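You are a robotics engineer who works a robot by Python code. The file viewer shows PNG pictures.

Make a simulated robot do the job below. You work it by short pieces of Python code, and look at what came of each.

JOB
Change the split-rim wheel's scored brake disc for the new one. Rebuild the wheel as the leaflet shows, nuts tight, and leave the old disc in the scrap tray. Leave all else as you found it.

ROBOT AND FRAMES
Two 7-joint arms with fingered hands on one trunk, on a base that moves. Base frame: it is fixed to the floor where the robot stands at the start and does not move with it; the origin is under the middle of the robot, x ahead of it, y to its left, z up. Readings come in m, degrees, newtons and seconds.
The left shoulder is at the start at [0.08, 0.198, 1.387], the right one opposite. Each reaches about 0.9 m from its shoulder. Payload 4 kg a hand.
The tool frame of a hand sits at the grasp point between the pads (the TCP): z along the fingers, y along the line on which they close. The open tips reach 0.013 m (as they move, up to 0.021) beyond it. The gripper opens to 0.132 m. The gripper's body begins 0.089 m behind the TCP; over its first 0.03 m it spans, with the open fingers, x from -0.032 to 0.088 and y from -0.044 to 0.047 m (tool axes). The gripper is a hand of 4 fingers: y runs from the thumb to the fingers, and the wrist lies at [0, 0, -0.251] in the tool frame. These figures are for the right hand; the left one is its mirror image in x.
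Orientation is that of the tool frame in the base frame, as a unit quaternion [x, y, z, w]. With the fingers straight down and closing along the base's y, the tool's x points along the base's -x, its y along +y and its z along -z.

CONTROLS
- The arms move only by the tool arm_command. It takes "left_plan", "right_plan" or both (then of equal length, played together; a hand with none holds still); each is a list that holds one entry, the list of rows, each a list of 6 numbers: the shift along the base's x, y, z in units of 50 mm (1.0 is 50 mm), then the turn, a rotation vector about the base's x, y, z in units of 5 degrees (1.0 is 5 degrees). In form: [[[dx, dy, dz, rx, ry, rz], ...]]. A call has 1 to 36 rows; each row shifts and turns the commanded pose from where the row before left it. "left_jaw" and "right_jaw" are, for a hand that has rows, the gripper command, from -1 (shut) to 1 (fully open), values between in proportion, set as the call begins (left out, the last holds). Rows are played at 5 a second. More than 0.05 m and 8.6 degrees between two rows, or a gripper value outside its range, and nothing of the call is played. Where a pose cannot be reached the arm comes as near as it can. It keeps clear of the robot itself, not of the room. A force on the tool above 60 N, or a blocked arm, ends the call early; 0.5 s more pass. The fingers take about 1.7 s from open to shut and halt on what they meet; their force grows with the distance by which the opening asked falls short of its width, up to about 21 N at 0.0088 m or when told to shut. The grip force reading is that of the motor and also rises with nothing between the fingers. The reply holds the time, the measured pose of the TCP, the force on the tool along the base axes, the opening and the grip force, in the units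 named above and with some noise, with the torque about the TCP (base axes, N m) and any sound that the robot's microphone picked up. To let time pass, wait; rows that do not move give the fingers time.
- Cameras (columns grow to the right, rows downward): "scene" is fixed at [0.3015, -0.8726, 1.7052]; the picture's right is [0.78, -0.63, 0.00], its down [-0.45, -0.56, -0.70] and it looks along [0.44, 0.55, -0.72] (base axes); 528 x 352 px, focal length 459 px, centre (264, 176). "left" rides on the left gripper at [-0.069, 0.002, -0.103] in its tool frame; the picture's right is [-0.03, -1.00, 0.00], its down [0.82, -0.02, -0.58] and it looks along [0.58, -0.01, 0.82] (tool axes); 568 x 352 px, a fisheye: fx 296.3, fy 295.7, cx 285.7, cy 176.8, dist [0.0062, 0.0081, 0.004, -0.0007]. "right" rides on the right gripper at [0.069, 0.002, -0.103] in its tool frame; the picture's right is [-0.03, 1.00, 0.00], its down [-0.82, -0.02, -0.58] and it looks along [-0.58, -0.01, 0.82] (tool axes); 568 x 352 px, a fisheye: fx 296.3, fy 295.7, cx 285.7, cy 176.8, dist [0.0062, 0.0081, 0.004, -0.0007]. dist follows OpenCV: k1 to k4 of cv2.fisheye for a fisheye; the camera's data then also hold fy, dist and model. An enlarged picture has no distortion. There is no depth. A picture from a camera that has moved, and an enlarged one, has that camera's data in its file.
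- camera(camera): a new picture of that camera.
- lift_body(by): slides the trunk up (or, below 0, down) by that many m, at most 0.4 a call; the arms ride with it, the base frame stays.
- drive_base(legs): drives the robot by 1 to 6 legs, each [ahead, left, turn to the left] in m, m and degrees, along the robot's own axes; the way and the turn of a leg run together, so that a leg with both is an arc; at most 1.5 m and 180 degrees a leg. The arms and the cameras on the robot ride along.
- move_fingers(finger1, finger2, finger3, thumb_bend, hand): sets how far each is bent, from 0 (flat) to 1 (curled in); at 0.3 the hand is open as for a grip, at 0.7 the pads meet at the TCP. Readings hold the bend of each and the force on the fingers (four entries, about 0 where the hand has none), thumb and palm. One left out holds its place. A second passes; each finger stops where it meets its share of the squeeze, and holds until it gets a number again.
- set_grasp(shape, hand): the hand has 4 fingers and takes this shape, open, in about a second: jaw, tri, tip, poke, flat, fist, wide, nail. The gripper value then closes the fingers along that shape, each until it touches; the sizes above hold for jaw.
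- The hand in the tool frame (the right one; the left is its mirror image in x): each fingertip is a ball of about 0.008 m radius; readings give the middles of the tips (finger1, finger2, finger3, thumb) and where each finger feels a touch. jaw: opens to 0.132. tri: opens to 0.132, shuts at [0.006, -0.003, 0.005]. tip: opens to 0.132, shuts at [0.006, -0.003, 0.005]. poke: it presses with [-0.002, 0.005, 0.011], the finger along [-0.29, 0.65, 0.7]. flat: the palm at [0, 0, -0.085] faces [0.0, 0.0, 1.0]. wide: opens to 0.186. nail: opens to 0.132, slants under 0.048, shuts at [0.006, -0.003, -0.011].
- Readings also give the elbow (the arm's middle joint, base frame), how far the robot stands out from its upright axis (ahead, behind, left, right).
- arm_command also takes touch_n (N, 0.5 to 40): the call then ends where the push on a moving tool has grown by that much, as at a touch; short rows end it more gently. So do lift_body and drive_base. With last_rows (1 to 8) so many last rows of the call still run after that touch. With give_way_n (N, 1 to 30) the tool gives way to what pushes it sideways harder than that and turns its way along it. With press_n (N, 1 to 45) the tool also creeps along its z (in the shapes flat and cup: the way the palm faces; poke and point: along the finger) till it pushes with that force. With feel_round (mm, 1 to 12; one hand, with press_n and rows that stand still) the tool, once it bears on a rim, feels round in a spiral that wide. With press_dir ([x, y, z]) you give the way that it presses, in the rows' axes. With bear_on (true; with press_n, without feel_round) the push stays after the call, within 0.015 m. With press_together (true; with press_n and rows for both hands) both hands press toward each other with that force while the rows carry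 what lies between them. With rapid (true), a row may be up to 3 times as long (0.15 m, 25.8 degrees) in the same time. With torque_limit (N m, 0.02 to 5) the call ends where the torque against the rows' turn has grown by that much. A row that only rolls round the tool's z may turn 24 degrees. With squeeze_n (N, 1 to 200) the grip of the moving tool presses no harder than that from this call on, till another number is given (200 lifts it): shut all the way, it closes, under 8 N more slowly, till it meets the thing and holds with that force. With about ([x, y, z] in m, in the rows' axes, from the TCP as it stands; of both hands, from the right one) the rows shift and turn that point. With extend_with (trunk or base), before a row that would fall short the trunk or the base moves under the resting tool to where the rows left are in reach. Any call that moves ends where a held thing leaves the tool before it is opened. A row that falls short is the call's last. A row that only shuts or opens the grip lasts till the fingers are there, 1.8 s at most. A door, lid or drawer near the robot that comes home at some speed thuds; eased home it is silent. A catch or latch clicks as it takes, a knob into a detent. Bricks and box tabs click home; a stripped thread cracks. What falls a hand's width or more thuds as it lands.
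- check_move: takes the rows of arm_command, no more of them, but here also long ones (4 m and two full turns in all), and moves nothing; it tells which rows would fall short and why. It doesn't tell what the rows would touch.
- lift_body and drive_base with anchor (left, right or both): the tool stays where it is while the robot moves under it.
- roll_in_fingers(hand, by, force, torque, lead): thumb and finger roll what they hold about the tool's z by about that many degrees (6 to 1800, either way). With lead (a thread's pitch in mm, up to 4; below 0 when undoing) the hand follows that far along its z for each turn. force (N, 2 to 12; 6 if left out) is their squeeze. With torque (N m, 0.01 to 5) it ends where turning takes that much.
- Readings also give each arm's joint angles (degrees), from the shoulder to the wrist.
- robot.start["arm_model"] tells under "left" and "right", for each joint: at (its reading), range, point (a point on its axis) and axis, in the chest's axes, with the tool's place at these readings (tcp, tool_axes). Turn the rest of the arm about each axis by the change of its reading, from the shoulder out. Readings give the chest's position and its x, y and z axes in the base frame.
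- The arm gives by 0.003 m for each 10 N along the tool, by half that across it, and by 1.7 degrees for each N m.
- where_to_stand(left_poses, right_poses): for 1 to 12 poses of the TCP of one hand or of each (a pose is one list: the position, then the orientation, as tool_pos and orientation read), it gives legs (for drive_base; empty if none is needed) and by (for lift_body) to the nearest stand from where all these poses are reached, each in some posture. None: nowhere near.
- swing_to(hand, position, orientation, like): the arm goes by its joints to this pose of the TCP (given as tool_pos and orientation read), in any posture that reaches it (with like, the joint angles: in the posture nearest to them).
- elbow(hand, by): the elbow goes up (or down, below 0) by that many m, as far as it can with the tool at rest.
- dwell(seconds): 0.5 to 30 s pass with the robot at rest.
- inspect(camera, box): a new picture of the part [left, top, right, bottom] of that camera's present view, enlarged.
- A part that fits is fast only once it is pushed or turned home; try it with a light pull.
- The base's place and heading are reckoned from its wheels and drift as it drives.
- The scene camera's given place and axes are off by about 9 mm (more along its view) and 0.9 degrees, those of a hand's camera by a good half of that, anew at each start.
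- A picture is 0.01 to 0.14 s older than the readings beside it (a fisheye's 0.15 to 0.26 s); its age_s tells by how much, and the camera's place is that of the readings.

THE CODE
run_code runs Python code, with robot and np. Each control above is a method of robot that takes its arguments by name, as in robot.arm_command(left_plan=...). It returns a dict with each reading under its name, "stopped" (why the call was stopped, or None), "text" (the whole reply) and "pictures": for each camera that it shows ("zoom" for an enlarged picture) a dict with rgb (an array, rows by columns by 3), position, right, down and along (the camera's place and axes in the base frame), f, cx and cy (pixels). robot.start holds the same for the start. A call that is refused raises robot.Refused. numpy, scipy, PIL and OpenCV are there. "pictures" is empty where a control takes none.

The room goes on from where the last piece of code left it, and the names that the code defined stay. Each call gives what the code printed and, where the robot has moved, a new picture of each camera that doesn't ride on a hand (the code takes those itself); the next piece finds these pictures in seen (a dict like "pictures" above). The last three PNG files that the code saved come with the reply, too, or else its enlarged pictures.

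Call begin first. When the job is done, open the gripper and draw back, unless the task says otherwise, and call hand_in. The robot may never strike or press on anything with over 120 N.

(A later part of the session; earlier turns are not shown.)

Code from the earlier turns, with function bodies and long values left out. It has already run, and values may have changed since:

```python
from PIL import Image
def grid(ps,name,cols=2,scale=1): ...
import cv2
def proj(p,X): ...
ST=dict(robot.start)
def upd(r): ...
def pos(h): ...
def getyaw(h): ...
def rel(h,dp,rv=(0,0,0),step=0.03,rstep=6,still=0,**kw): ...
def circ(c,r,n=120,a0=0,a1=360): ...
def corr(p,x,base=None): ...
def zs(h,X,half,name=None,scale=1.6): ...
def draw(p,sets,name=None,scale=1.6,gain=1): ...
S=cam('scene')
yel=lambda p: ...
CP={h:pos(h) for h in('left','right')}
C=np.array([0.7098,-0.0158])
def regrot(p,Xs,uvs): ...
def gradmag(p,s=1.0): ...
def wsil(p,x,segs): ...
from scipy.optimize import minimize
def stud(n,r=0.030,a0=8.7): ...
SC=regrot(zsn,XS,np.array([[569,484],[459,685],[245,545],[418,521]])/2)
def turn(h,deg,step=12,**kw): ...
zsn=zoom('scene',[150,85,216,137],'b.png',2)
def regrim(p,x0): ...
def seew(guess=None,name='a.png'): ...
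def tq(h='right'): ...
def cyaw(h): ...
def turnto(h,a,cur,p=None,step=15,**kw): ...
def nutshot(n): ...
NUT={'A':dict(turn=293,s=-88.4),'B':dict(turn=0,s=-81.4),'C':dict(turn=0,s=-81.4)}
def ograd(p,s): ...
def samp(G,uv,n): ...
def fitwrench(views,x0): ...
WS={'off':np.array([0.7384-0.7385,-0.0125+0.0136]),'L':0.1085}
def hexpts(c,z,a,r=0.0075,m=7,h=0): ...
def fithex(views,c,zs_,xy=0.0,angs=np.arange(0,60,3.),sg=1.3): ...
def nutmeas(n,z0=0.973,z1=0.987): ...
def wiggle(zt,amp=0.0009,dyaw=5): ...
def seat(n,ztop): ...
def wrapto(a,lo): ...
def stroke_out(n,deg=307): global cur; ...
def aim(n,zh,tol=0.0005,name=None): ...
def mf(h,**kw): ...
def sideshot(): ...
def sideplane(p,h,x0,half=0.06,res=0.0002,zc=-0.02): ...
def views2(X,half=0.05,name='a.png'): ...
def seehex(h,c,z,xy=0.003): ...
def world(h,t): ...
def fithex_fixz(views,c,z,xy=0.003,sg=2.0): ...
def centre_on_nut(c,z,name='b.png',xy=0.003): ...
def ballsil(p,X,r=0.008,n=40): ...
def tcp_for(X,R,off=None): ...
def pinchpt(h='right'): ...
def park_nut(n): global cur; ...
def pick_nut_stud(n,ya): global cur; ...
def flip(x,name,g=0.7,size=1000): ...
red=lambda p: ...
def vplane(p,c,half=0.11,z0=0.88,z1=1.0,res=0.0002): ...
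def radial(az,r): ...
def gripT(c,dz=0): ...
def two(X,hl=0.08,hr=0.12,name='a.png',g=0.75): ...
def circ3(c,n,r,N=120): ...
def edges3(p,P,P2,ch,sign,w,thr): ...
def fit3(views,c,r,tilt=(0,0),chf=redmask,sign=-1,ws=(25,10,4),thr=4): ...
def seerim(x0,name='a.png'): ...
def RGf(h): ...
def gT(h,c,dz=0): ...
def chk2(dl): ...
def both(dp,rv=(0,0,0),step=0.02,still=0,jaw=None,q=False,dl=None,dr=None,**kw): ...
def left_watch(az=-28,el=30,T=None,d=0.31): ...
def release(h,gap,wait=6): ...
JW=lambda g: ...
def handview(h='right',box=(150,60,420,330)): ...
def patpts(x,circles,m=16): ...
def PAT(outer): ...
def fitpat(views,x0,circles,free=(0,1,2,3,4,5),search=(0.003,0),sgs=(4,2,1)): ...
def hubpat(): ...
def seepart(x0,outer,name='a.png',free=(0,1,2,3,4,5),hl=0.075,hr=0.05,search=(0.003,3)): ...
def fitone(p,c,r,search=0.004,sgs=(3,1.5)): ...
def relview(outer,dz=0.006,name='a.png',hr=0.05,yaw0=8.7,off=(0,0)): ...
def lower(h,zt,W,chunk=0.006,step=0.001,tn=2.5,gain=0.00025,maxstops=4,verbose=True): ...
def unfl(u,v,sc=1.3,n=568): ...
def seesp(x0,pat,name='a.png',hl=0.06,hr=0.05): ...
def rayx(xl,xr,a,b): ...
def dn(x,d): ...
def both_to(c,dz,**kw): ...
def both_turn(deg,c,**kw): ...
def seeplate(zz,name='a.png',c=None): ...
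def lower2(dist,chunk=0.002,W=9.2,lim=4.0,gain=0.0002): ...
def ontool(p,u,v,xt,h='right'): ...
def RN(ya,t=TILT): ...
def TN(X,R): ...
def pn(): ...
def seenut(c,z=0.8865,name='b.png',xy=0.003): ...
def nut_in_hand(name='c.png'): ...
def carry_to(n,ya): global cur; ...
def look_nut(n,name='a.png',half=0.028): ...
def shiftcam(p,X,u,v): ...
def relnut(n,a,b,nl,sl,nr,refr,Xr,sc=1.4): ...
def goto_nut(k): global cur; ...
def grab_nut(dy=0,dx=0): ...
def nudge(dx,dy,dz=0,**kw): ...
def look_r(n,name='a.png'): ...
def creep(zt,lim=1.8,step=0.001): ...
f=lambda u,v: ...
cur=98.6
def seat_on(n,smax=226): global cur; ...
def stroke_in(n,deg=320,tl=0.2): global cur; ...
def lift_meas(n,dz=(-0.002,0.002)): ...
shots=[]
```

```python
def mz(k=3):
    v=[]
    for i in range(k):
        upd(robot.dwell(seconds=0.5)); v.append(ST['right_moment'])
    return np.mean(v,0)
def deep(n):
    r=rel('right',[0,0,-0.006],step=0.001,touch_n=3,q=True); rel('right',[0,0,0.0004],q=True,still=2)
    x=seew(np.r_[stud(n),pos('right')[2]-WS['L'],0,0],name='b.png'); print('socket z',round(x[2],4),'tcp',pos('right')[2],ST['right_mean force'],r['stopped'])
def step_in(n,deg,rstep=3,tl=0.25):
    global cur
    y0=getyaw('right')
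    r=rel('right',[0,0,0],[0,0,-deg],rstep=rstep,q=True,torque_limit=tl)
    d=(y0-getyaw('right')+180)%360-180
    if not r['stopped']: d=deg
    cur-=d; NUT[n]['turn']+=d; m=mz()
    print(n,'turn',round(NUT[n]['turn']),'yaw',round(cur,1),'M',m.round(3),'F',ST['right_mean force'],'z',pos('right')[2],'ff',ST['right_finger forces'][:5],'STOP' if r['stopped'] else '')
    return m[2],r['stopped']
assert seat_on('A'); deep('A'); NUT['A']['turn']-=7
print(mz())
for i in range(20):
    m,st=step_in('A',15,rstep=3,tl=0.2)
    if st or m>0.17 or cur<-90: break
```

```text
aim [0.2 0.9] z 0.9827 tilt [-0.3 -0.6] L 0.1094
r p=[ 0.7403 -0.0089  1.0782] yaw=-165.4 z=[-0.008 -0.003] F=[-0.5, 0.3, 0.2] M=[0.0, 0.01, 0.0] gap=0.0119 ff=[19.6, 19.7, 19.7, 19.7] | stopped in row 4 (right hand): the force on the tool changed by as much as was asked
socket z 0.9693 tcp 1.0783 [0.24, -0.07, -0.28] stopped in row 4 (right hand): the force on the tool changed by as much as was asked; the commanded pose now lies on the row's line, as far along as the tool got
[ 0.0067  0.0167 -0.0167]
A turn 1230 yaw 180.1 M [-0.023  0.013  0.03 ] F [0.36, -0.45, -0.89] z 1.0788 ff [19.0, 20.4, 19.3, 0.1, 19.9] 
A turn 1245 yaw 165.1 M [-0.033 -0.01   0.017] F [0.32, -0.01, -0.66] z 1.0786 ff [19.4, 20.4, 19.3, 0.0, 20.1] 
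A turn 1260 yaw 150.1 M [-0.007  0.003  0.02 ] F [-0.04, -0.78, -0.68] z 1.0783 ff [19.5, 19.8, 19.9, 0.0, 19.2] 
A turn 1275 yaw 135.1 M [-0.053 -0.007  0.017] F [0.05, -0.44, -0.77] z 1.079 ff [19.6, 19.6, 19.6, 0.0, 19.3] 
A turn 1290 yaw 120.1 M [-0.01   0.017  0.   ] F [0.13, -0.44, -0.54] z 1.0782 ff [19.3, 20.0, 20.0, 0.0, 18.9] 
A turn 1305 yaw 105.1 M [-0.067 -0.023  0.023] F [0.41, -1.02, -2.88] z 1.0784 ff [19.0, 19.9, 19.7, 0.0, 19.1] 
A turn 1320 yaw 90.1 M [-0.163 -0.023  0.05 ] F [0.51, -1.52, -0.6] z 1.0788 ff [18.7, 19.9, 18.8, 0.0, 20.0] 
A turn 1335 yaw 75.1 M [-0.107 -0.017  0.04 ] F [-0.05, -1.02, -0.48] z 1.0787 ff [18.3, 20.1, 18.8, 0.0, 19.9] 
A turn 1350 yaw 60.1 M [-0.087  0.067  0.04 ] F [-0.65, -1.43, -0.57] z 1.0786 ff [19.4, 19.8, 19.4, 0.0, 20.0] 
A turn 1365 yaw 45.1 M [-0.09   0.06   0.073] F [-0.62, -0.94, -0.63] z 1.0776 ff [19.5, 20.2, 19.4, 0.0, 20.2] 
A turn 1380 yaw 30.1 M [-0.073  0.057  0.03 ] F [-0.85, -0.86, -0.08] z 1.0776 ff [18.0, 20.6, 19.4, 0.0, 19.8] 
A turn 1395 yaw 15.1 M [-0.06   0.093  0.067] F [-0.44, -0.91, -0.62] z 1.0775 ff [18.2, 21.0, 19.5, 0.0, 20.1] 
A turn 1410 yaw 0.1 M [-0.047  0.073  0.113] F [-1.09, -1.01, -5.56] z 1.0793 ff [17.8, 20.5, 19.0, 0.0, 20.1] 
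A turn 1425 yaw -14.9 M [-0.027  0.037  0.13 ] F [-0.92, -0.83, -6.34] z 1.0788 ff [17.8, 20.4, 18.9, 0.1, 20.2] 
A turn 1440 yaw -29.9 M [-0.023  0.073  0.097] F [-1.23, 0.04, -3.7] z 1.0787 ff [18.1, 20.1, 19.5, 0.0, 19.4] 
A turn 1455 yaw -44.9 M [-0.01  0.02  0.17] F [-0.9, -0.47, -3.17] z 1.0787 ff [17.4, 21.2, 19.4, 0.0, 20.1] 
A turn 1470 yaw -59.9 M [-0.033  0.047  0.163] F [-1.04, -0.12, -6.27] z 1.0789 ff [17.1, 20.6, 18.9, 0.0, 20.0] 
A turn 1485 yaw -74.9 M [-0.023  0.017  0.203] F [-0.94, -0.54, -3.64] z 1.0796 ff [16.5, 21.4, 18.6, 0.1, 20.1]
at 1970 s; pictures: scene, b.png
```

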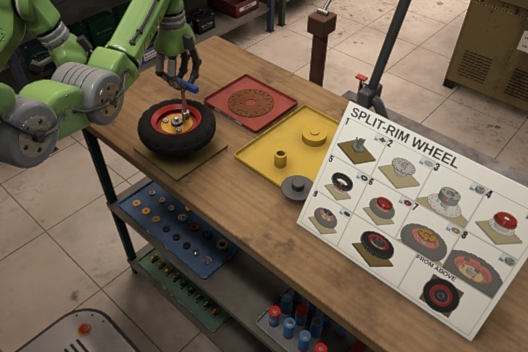

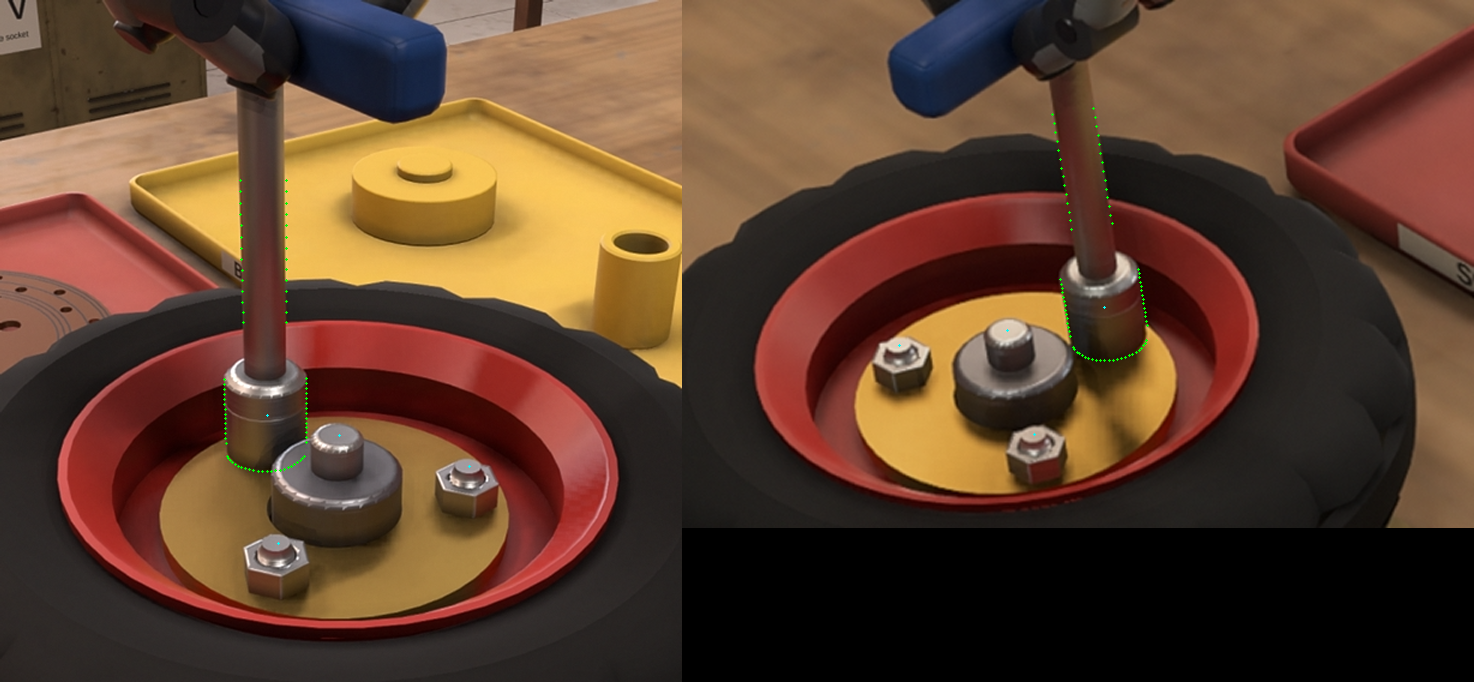

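```python
for i in range(7):
    m,st=step_in('A',5,rstep=1.25,tl=0.15)
    if st or m>0.3 or cur<-106: break
```

```text
A turn 1490 yaw -79.9 M [-0.08   0.04   0.187] F [-0.85, -0.52, -6.52] z 1.078 ff [16.7, 20.9, 18.9, 0.0, 19.6] 
r p=[ 0.7404 -0.006   1.0778] yaw=-83.4 z=[-0.004 -0.002] F=[-1.4, -1.3, -1.6] M=[-0.03, -0.01, 0.24] gap=0.0114 ff=[16.4, 21.8, 18.1, 21.2] | stopped in row 4 (right hand): the torque grew by the amount asked; the commanded pose is now the measured one
A turn 1494 yaw -83.4 M [-0.07   0.02   0.217] F [-0.8, -1.11, -0.78] z 1.0778 ff [16.6, 21.8, 18.2, 0.0, 21.2] STOP
at 1976 s; pictures: scene
```

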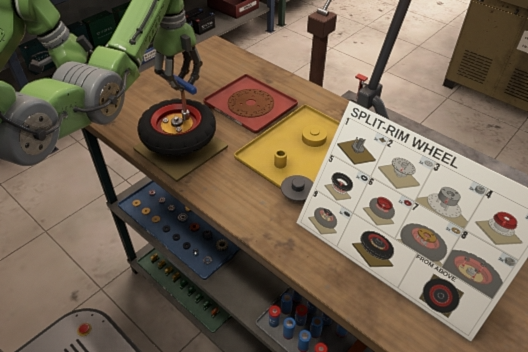

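```python
for i in range(10):
    m,st=step_in('A',2,rstep=1.0,tl=0.25)
    if st or m>0.33 or cur<-106: break
```

```text
A turn 1496 yaw -85.4 M [-0.083  0.02   0.2  ] F [-0.85, -0.6, -6.67] z 1.0781 ff [16.7, 20.9, 17.9, 0.0, 20.6] 
A turn 1498 yaw -87.4 M [-0.073  0.027  0.187] F [-0.16, -0.84, -6.74] z 1.0782 ff [16.9, 21.1, 18.2, 0.1, 20.3] 
A turn 1500 yaw -89.4 M [-0.083  0.04   0.19 ] F [-1.14, -0.72, -9.07] z 1.0784 ff [16.3, 21.0, 18.1, 0.1, 20.1] 
A turn 1502 yaw -91.4 M [-0.1    0.     0.213] F [-0.83, -0.89, -9.79] z 1.0783 ff [17.5, 20.9, 18.0, 0.0, 21.0] 
A turn 1504 yaw -93.4 M [-0.16   0.043  0.197] F [-1.06, -1.69, -6.89] z 1.0782 ff [17.7, 21.0, 18.5, 0.1, 20.7] 
A turn 1506 yaw -95.4 M [-0.087  0.05   0.183] F [-1.26, -0.63, -9.05] z 1.0785 ff [17.3, 20.7, 18.2, 0.0, 20.8] 
A turn 1508 yaw -97.4 M [-0.077  0.01   0.19 ] F [-0.8, -0.37, -6.31] z 1.0785 ff [17.7, 20.9, 18.1, 0.0, 20.9] 
A turn 1510 yaw -99.4 M [-0.063  0.027  0.203] F [-0.65, -0.12, -5.76] z 1.0786 ff [17.7, 20.7, 18.0, 0.1, 20.8] 
A turn 1512 yaw -101.4 M [-0.07   0.02   0.207] F [-0.94, 0.01, -6.03] z 1.0786 ff [17.7, 20.9, 17.8, 0.0, 21.2] 
A turn 1514 yaw -103.4 M [-0.087  0.013  0.23 ] F [-0.8, -1.48, -9.06] z 1.0788 ff [17.3, 20.8, 17.8, 0.0, 20.9]
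at 1998 s; pictures: scene
```

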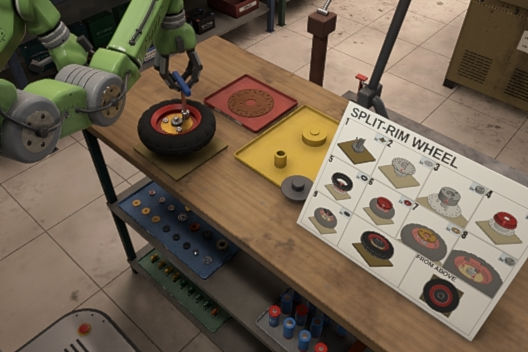

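```python
turn('right',8,step=4,q=True); cur+=8; print(mz(2),ST['right_mean force'])
shots=[]
ok,_=lift_meas('A'); print(ok)
grid(shots,'c.png',cols=1,scale=2.5)
z_=zs('left',[*C,0.975],0.04); Image.fromarray(draw(z_,[],scale=2,gain=1.2)['rgb'][::-1,::-1]).save('a.png')
```

```text
(off by [ 0.0009 -0.0005  0.0066] )
[-0.07  0.01 -0.02] [0.0, -0.8, 2.62]
  (off by [-0.0008 -0.0007 -0.0058] )
A turn 1514 z 0.9761 exp z 0.9747 ang 52.8 expected 54.6
False
at 2002 s; pictures: scene, c.png, a.png
```

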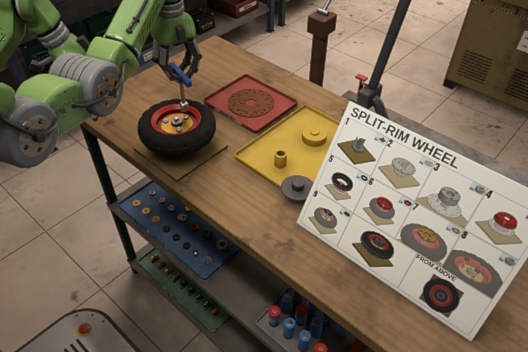

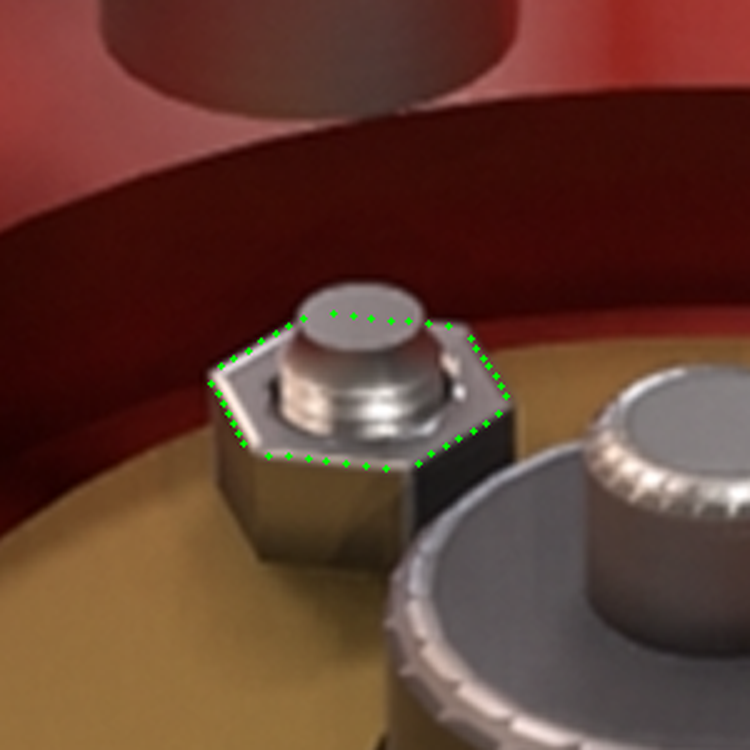

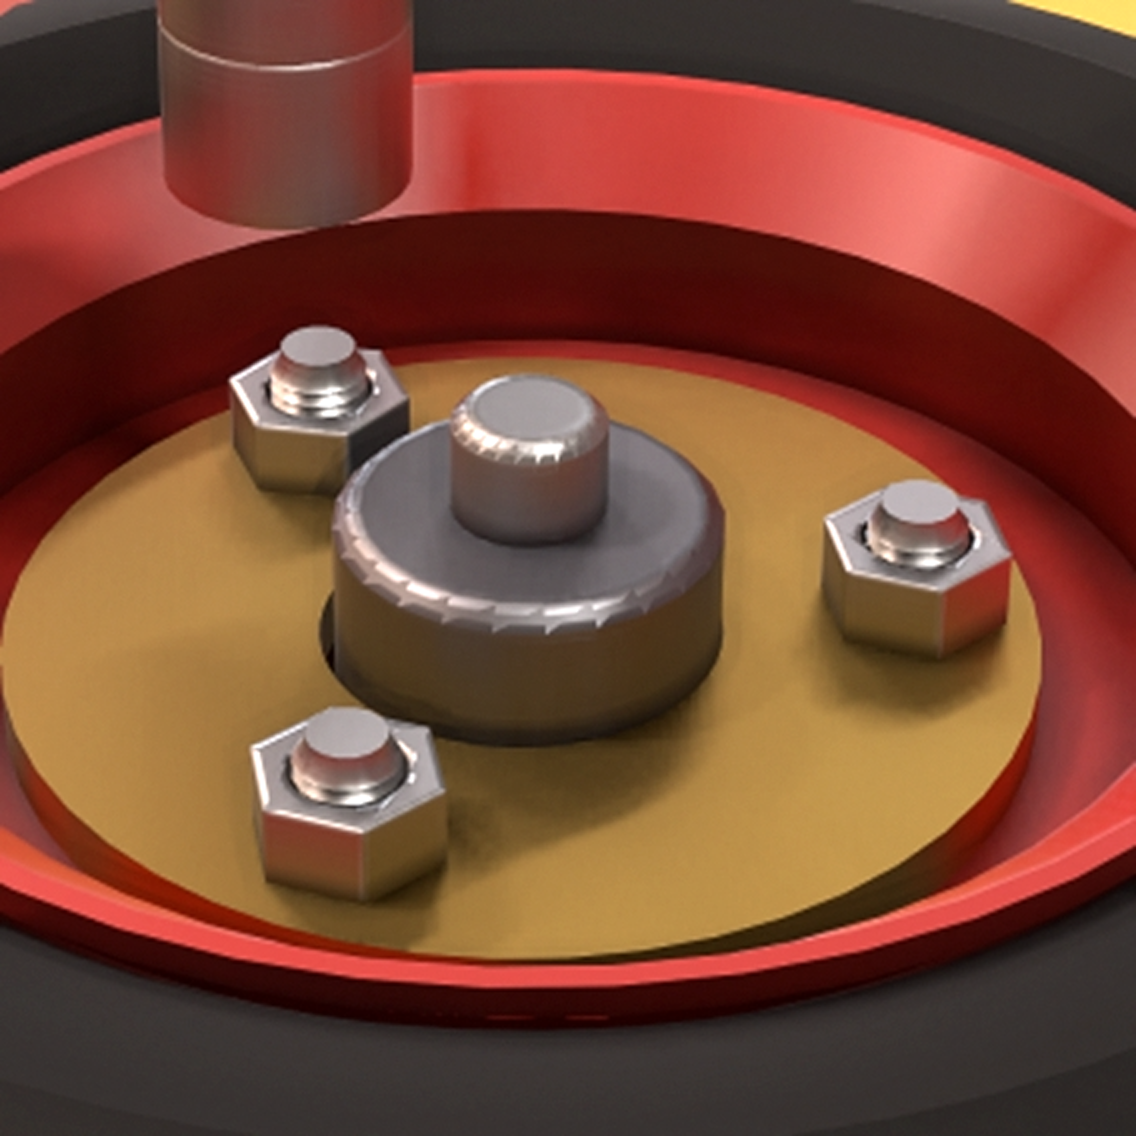

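```python
def protr(n,ang,z0=0.975,h='left'):
    a=zs(h,[*stud(n),0.977],0.02)
    if h=='left': a=a
    best=None
    for sg in (3,1.5):
        G=ograd(a,sg)
        def model(y):
            c=stud(n)+y[:2]*0.001; z=z0+y[2]*0.001; an=ang+y[3]*3
            P,T=hexpts(c,z,an,r=0.0074,m=7); v=a['position'][:2]-c; v/=np.linalg.norm(v)
            t=np.array([v[1],-v[0]]); k=~((((P[:,:2]-c)@v)<0)&(abs((P[:,:2]-c)@t)<0.0045))
            P3=circ([*c,0.979],0.0028,24); T3=np.cross([0,0,1],P3-[*c,0.979])
            return np.r_[P[k],P3],np.r_[T[k],T3]
        def cost(y):
            P,T=model(y); uv=proj(a,P); t=proj(a,P+T*0.01)-uv; t/=np.linalg.norm(t,axis=1)[:,None]
            return -np.sqrt(samp(G,uv-.5,np.stack([t[:,1],-t[:,0]],1))+1e-9).mean()
        if best is None:
            o=np.arange(-3,3.01,0.5); c=sorted([np.array([i,j,k,0.]) for i in o for j in o for k in(-0.6,0,0.6,1.2)],key=cost)[:3]
        else: c=[best]
        best=min([minimize(cost,s,method='Nelder-Mead',options=dict(initial_simplex=np.vstack([s,s+np.eye(4)*.25]),xatol=.01,fatol=1e-5,maxfev=250)) for s in c],key=lambda r:r.fun).x
    d=draw(a,[model(best)[0]],scale=1.0,gain=1.2)['rgb'][::-1,::-1]; shots.append({'rgb':np.ascontiguousarray(d)})
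    print(n,'protrusion mm',round((0.979-z0)*1000-best[2],2),'ang',round(ang+best[3]*3,1)); return best
shots=[]
for n in 'ABC': protr(n,NUT[n]['ang'])
grid(shots,'c.png',cols=3)
import os; print([f for f in os.listdir('.') if f.endswith(('png','pkl','npy'))])
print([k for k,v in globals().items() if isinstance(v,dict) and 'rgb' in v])
```

```text
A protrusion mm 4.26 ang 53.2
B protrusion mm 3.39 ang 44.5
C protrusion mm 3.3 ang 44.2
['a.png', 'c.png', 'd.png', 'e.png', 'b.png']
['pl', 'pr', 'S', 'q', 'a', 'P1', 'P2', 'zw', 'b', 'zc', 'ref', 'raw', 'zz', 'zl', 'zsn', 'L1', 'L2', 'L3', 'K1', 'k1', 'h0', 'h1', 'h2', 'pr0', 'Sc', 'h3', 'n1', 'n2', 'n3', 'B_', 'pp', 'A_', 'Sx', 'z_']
at 2002 s; pictures: c.png
```

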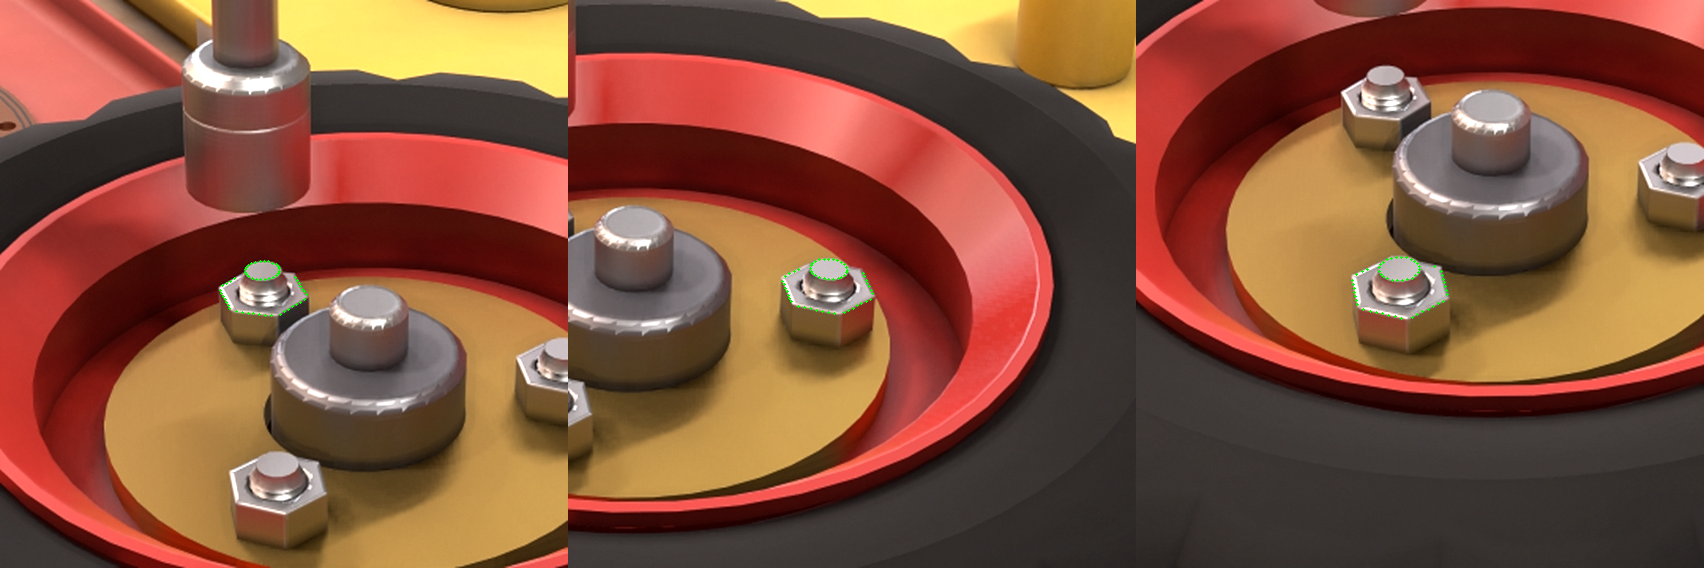

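```python
names=['zw','zc','ref','zz','zl','zsn','L1','L2','L3','K1','k1','h0','h1','h2','h3','n1','n2','n3','pr0','P1']
ims=[]
for k in names:
    im=Image.fromarray(globals()[k]['rgb'].astype(np.uint8)); im.thumbnail((320,320)); I=np.zeros((320,320,3),np.uint8); I[:im.size[1],:im.size[0]]=np.array(im); cv2.putText(I,k,(5,20),0,0.7,(0,255,0),2); ims.append({'rgb':I})
grid(ims,'c.png',cols=5)
```

```text
at 2002 s; pictures: c.png
```

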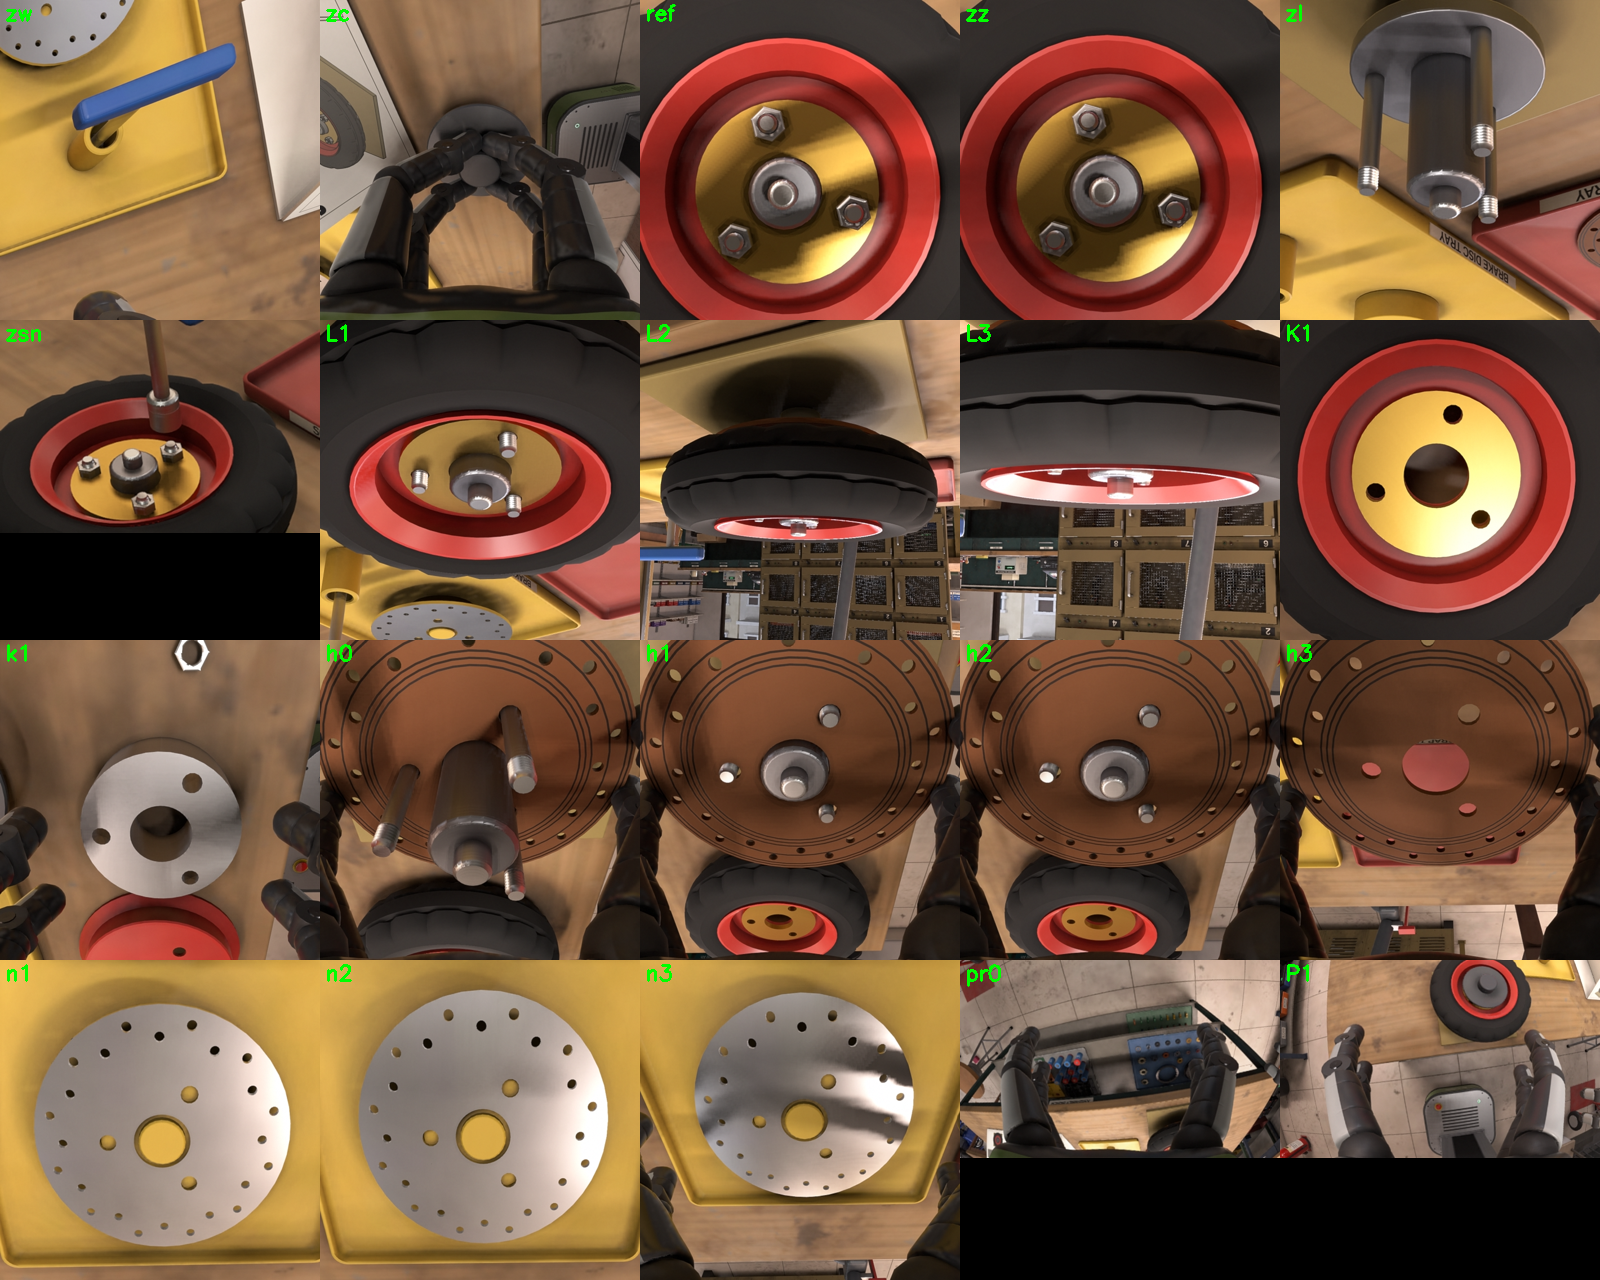

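```python
s_=zsn['f']/S['f']; l_=S['cx']-zsn['cx']/s_; t_=S['cy']-zsn['cy']/s_; print(s_,l_,t_,zsn['rgb'].shape)
BOX=[int(round(l_)),int(round(t_)),int(round(l_+zsn['rgb'].shape[1]/s_)),int(round(t_+zsn['rgb'].shape[0]/s_))]; print(BOX)
def cmp_orig(name='c.png'):
    now=robot.inspect(camera='scene',box=BOX)['pictures']['zoom']
    ims=[]
    for p in (zsn,now):
        for (u,v) in ((283,216),(236,303),(146,241)):
            c=cv2.resize(p['rgb'][v-32:v+32,u-32:u+32].astype(np.uint8),None,fx=7,fy=7,interpolation=cv2.INTER_CUBIC); c=np.clip((c/255.)**0.75*255,0,255).astype(np.uint8)
            for y in range(0,448,56): cv2.line(c,(0,y),(448,y),(0,200,0),1)
            ims.append({'rgb':c})
    grid(ims,name,cols=3); return now
now=cmp_orig()
```

```text
6.769281045751634 144.00202761417398 85.00067587139132 (352, 528, 3)
[144, 85, 222, 137]
at 2002 s; pictures: c.png
```

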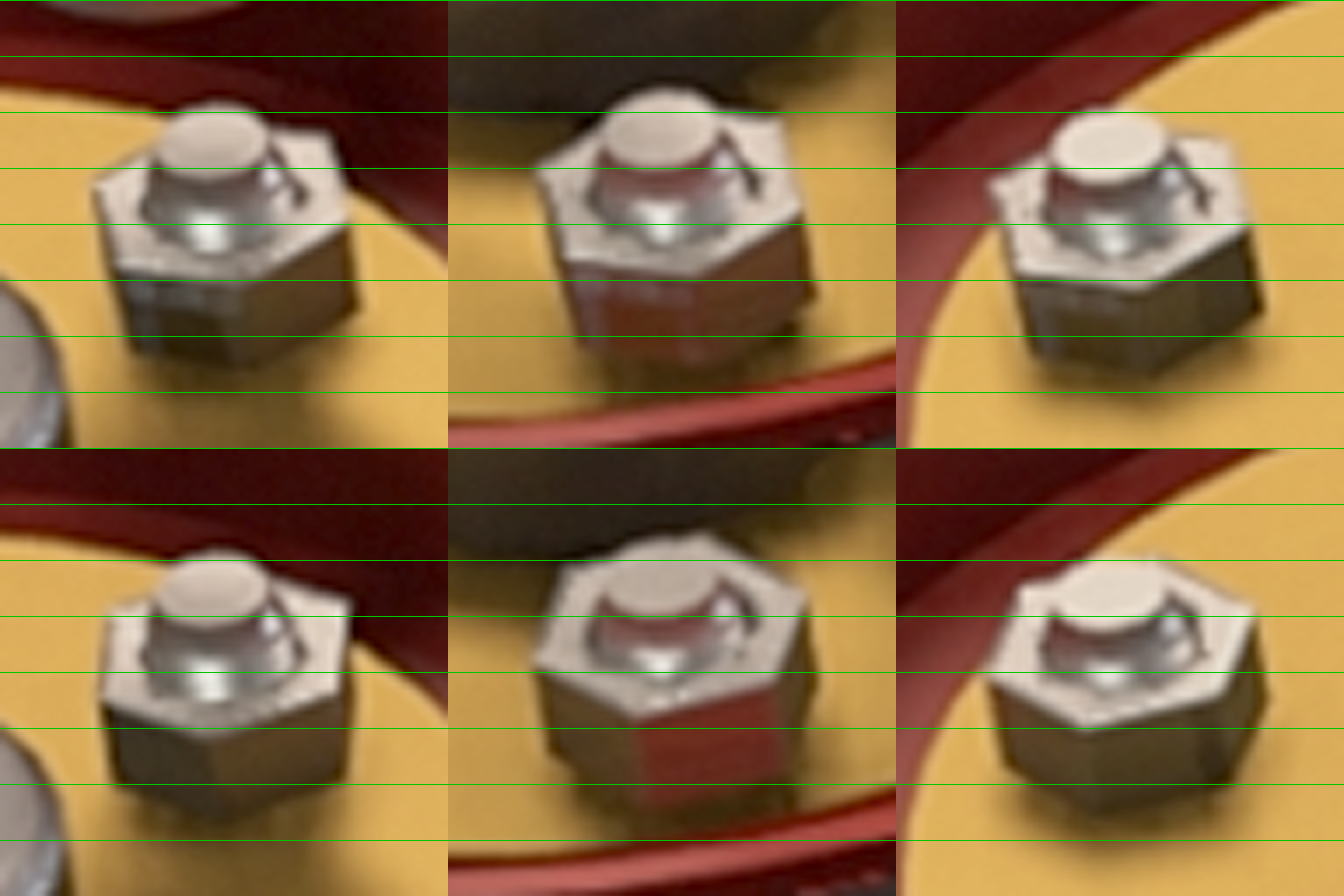

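```python
def protr_img(a,n,ang,z0=0.975,sgs=(2,1.0),rs=0.0028):
    best=None
    for sg in sgs:
        G=ograd(a,sg)
        def model(y):
            c=stud(n)+y[:2]*0.001; z=z0+y[2]*0.001; an=ang+y[3]*3
            P,T=hexpts(c,z,an,r=0.0074,m=9); v=a['position'][:2]-c; v/=np.linalg.norm(v)
            t=np.array([v[1],-v[0]]); k=~((((P[:,:2]-c)@v)<0)&(abs((P[:,:2]-c)@t)<0.0045))
            P3=circ([*c,0.979],rs,30); T3=np.cross([0,0,1],P3-[*c,0.979])
            return np.r_[P[k],P3],np.r_[T[k],T3]
        def cost(y):
            P,T=model(y); uv=proj(a,P); t=proj(a,P+T*0.01)-uv; t/=np.linalg.norm(t,axis=1)[:,None]
            return -np.sqrt(samp(G,uv-.5,np.stack([t[:,1],-t[:,0]],1))+1e-9).mean()
        if best is None:
            o=np.arange(-2,2.01,0.5); c=sorted([np.array([i,j,k,0.]) for i in o for j in o for k in(-0.6,0,0.6,1.2)],key=cost)[:3]
        else: c=[best]
        best=min([minimize(cost,s,method='Nelder-Mead',options=dict(initial_simplex=np.vstack([s,s+np.eye(4)*.2]),xatol=.005,fatol=1e-6,maxfev=300)) for s in c],key=lambda r:r.fun).x
    return round((0.979-z0)*1000-best[2],2),round(ang+best[3]*3,1),best[:2].round(2)
z0c=corr(zsn,SC) if np.linalg.norm(zsn['position']-S['position'])<1e-6 else zsn
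print(zsn['position'],S['position'],corr(now,SC)['position'])
for n in 'ABC': print(n,'orig',protr_img(z0c,n,8.7),'now',protr_img(corr(now,SC),n,NUT[n]['ang']))
```

```text
[ 0.3015 -0.8726  1.7052] [ 0.3015 -0.8726  1.7052] [ 0.3015 -0.8726  1.7052]
A orig (np.float64(4.32), np.float64(9.4), array([0.64, 0.67])) now (np.float64(4.51), np.float64(53.4), array([0.58, 0.71]))
B orig (np.float64(4.28), np.float64(9.5), array([0.25, 0.42])) now (np.float64(3.69), np.float64(43.9), array([0.23, 0.51]))
C orig (np.float64(4.18), np.float64(7.9), array([0.33, 0.74])) now (np.float64(3.52), np.float64(43.8), array([0.3 , 0.76]))
at 2002 s; pictures: none, as the robot has not moved
```

```python
NUT['A']['z']=0.9748
def finish(n,target=1500,mmax=0.23):
    global cur
    assert seat_on(n); deep(n); rel('right',[0,0,0.0004],q=True); NUT[n]['turn']-=7
    m,st=step_in(n,1320-NUT[n]['turn'],rstep=6,tl=0.2)
    while not st and NUT[n]['turn']<target-1 and cur>-100 and m<mmax:
        m,st=step_in(n,min(20,target-NUT[n]['turn']),rstep=3,tl=0.3)
        F=np.array(ST['right_mean force'])
        if abs(F[2])>2.5: rel('right',[0,0,np.clip(F[2]*0.0003,-0.0015,0.001)],q=True)
    turn('right',8,step=4,q=True); cur+=8; print(mz(2),ST['right_mean force'])
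    lift_meas(n); NUT[n]['z']=0.9748
shots=[]
finish('B')
now=cmp_orig('a.png')
for n in 'ABC': print(n,'now',protr_img(corr(now,SC),n,NUT[n]['ang']))
```

```text
aim [-0.1 -0. ] z 0.9832 tilt [-0.5 -0.1] L 0.1087
r p=[ 0.6995 -0.0412  1.0782] yaw=-166.2 z=[-0.004 -0.   ] F=[-0.2, -0.5, 0.4] M=[-0.01, -0.01, 0.05] gap=0.0122 ff=[18.7, 20.3, 19.9, 19.1] | stopped in row 5 (right hand): the force on the tool changed by as much as was asked
socket z 0.9686 tcp 1.0781 [0.02, -0.29, -1.01] stopped in row 5 (right hand): the force on the tool changed by as much as was asked; the commanded pose now lies on the row's line, as far along as the tool got
B turn 1320 yaw 89.7 M [-0.03  0.    0.  ] F [0.14, -0.42, -0.95] z 1.0786 ff [18.7, 20.4, 19.8, 0.0, 19.4] 
B turn 1340 yaw 69.7 M [-0.027  0.003  0.063] F [-0.32, -0.63, -0.84] z 1.0782 ff [19.1, 20.5, 19.6, 0.1, 20.1] 
B turn 1360 yaw 49.7 M [0.    0.003 0.063] F [0.04, -0.16, -3.28] z 1.0784 ff [19.2, 20.3, 20.2, 0.0, 19.4] 
B turn 1380 yaw 29.7 M [-0.037  0.1    0.09 ] F [-1.17, -1.1, -0.7] z 1.0778 ff [19.3, 20.6, 19.8, 0.0, 20.0] 
B turn 1400 yaw 9.7 M [0.04  0.017 0.113] F [-0.28, 0.21, 2.26] z 1.0772 ff [19.1, 21.3, 20.0, 0.0, 20.1] 
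B turn 1420 yaw -10.3 M [0.013 0.01  0.13 ] F [-0.36, 0.19, 2.15] z 1.0771 ff [18.7, 21.5, 19.7, 0.0, 20.4] 
B turn 1440 yaw -30.3 M [-0.003  0.04   0.18 ] F [-1.17, 0.58, -1.03] z 1.0772 ff [17.8, 21.3, 19.1, 0.1, 20.2] 
B turn 1460 yaw -50.3 M [0.053 0.067 0.193] F [-1.54, 1.21, -1.3] z 1.0771 ff [17.5, 21.3, 18.7, 0.0, 20.9] 
B turn 1480 yaw -70.3 M [ 0.057 -0.007  0.233] F [-0.95, 1.51, -1.08] z 1.0771 ff [16.8, 21.7, 18.5, 0.0, 20.4] 
[ 0.065  0.01  -0.005] [-0.11, 0.54, -0.99]
B turn 1480 z 0.9758 exp z 0.9749 ang 27.7 expected 27.7
A now (np.float64(4.45), np.float64(53.7), array([0.52, 0.63]))
B now (np.float64(4.43), np.float64(30.1), array([0.11, 0.48]))
C now (np.float64(3.5), np.float64(44.2), array([0.32, 0.75]))
at 2052 s; pictures: scene, b.png, a.png
```

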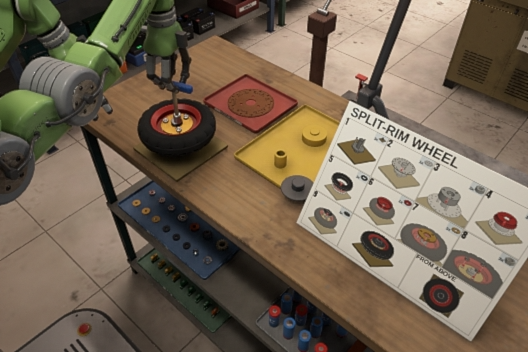

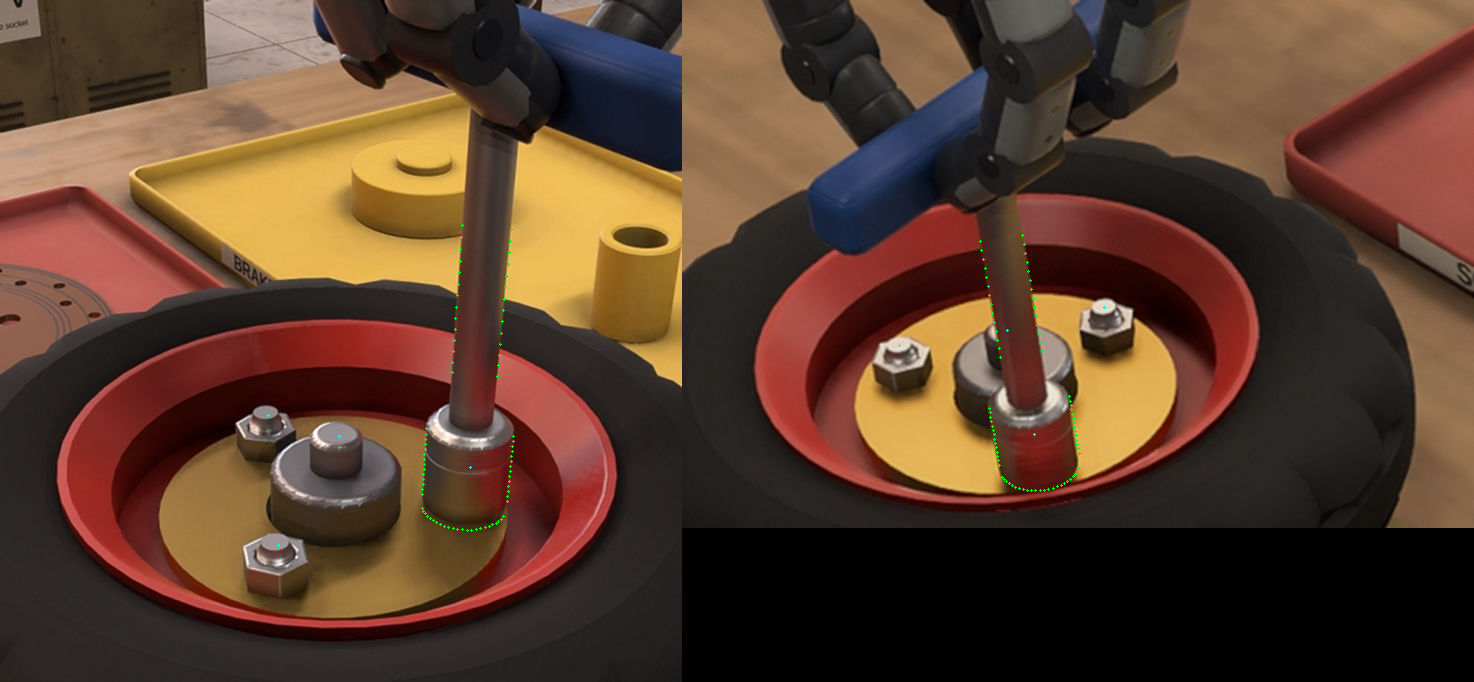

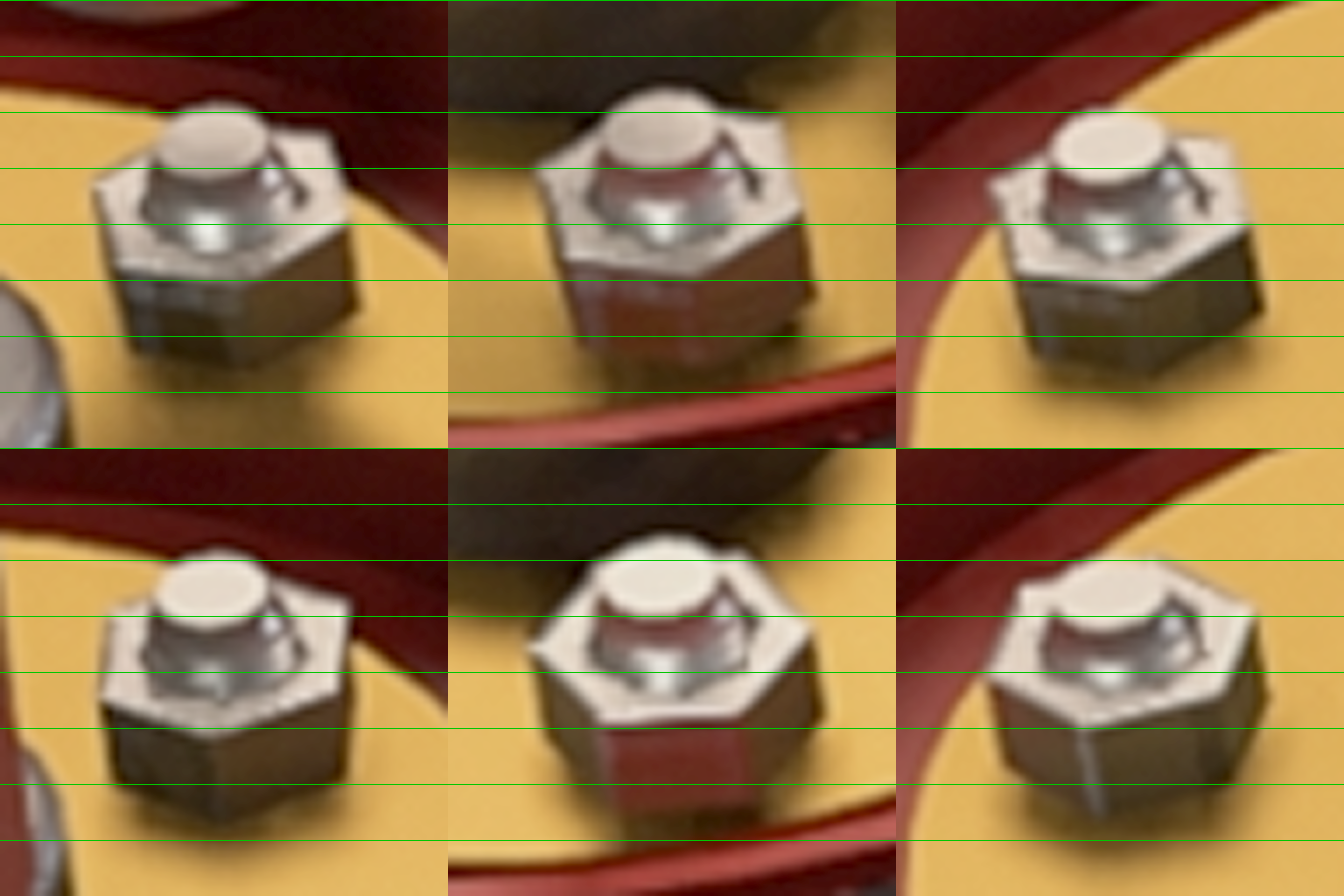

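```python
shots=[]
finish('C')
now=cmp_orig('a.png')
for n in 'ABC': print(n,'now',protr_img(corr(now,SC),n,NUT[n]['ang']))
```

```text
aim [ 0.7 -0.1] z 0.985 tilt [-0.3 -0.2] L 0.1071
r p=[0.6932 0.0091 1.0777] yaw=-166.0 z=[-0.006 -0.003] F=[-0.6, -0.4, 0.2] M=[0.0, 0.04, 0.01] gap=0.0118 ff=[19.2, 20.2, 20.4, 18.7] | stopped in row 5 (right hand): the force on the tool changed by as much as was asked
socket z 0.9686 tcp 1.0775 [-0.06, -0.05, 0.01] stopped in row 5 (right hand): the force on the tool changed by as much as was asked; the commanded pose now lies on the row's line, as far along as the tool got
C turn 1320 yaw 88.6 M [-0.007  0.013  0.01 ] F [-0.24, 0.02, -0.37] z 1.0793 ff [19.3, 19.9, 20.0, 0.1, 19.1] 
C turn 1340 yaw 68.6 M [-0.093  0.053  0.037] F [-0.58, -0.75, -0.52] z 1.0791 ff [19.6, 19.8, 19.9, 0.0, 19.4] 
C turn 1360 yaw 48.6 M [-0.073  0.073  0.013] F [-0.58, -0.43, -1.08] z 1.0791 ff [19.2, 20.1, 19.6, 0.0, 19.9] 
C turn 1380 yaw 28.6 M [-0.11   0.083  0.   ] F [-0.44, -0.92, -0.54] z 1.0807 ff [19.1, 20.0, 19.6, 0.0, 20.0] 
C turn 1400 yaw 8.6 M [-0.053  0.023  0.06 ] F [-0.28, -0.56, 2.73] z 1.0813 ff [20.1, 20.3, 20.0, 0.1, 20.9] 
C turn 1420 yaw -11.4 M [0.    0.02  0.077] F [-0.31, -0.01, 1.73] z 1.0813 ff [19.9, 20.6, 19.8, 0.0, 20.9] 
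C turn 1440 yaw -31.4 M [-0.017  0.05   0.12 ] F [-0.31, -0.21, 2.37] z 1.0811 ff [19.1, 20.9, 19.6, 0.1, 21.1] 
C turn 1460 yaw -51.4 M [0.   0.05 0.14] F [-0.85, -0.06, 2.51] z 1.081 ff [18.7, 21.2, 19.2, 0.0, 21.3] 
C turn 1480 yaw -71.4 M [0.027 0.05  0.213] F [-0.71, 0.18, -0.93] z 1.0812 ff [17.3, 21.8, 19.0, 0.0, 20.6] 
C turn 1500 yaw -91.4 M [0.   0.04 0.22] F [-0.7, 0.02, -0.45] z 1.0811 ff [16.7, 22.5, 19.0, 0.0, 20.9] 
[-0.01   0.06   0.015] [-0.21, -0.14, -1.26]
C turn 1500 z 0.9758 exp z 0.9748 ang 7.5 expected 6.6
A now (np.float64(4.52), np.float64(53.6), array([0.51, 0.66]))
B now (np.float64(4.48), np.float64(30.1), array([0.09, 0.47]))
C now (np.float64(4.43), np.float64(7.1), array([0.26, 0.92]))
at 2103 s; pictures: scene, b.png, a.png
```

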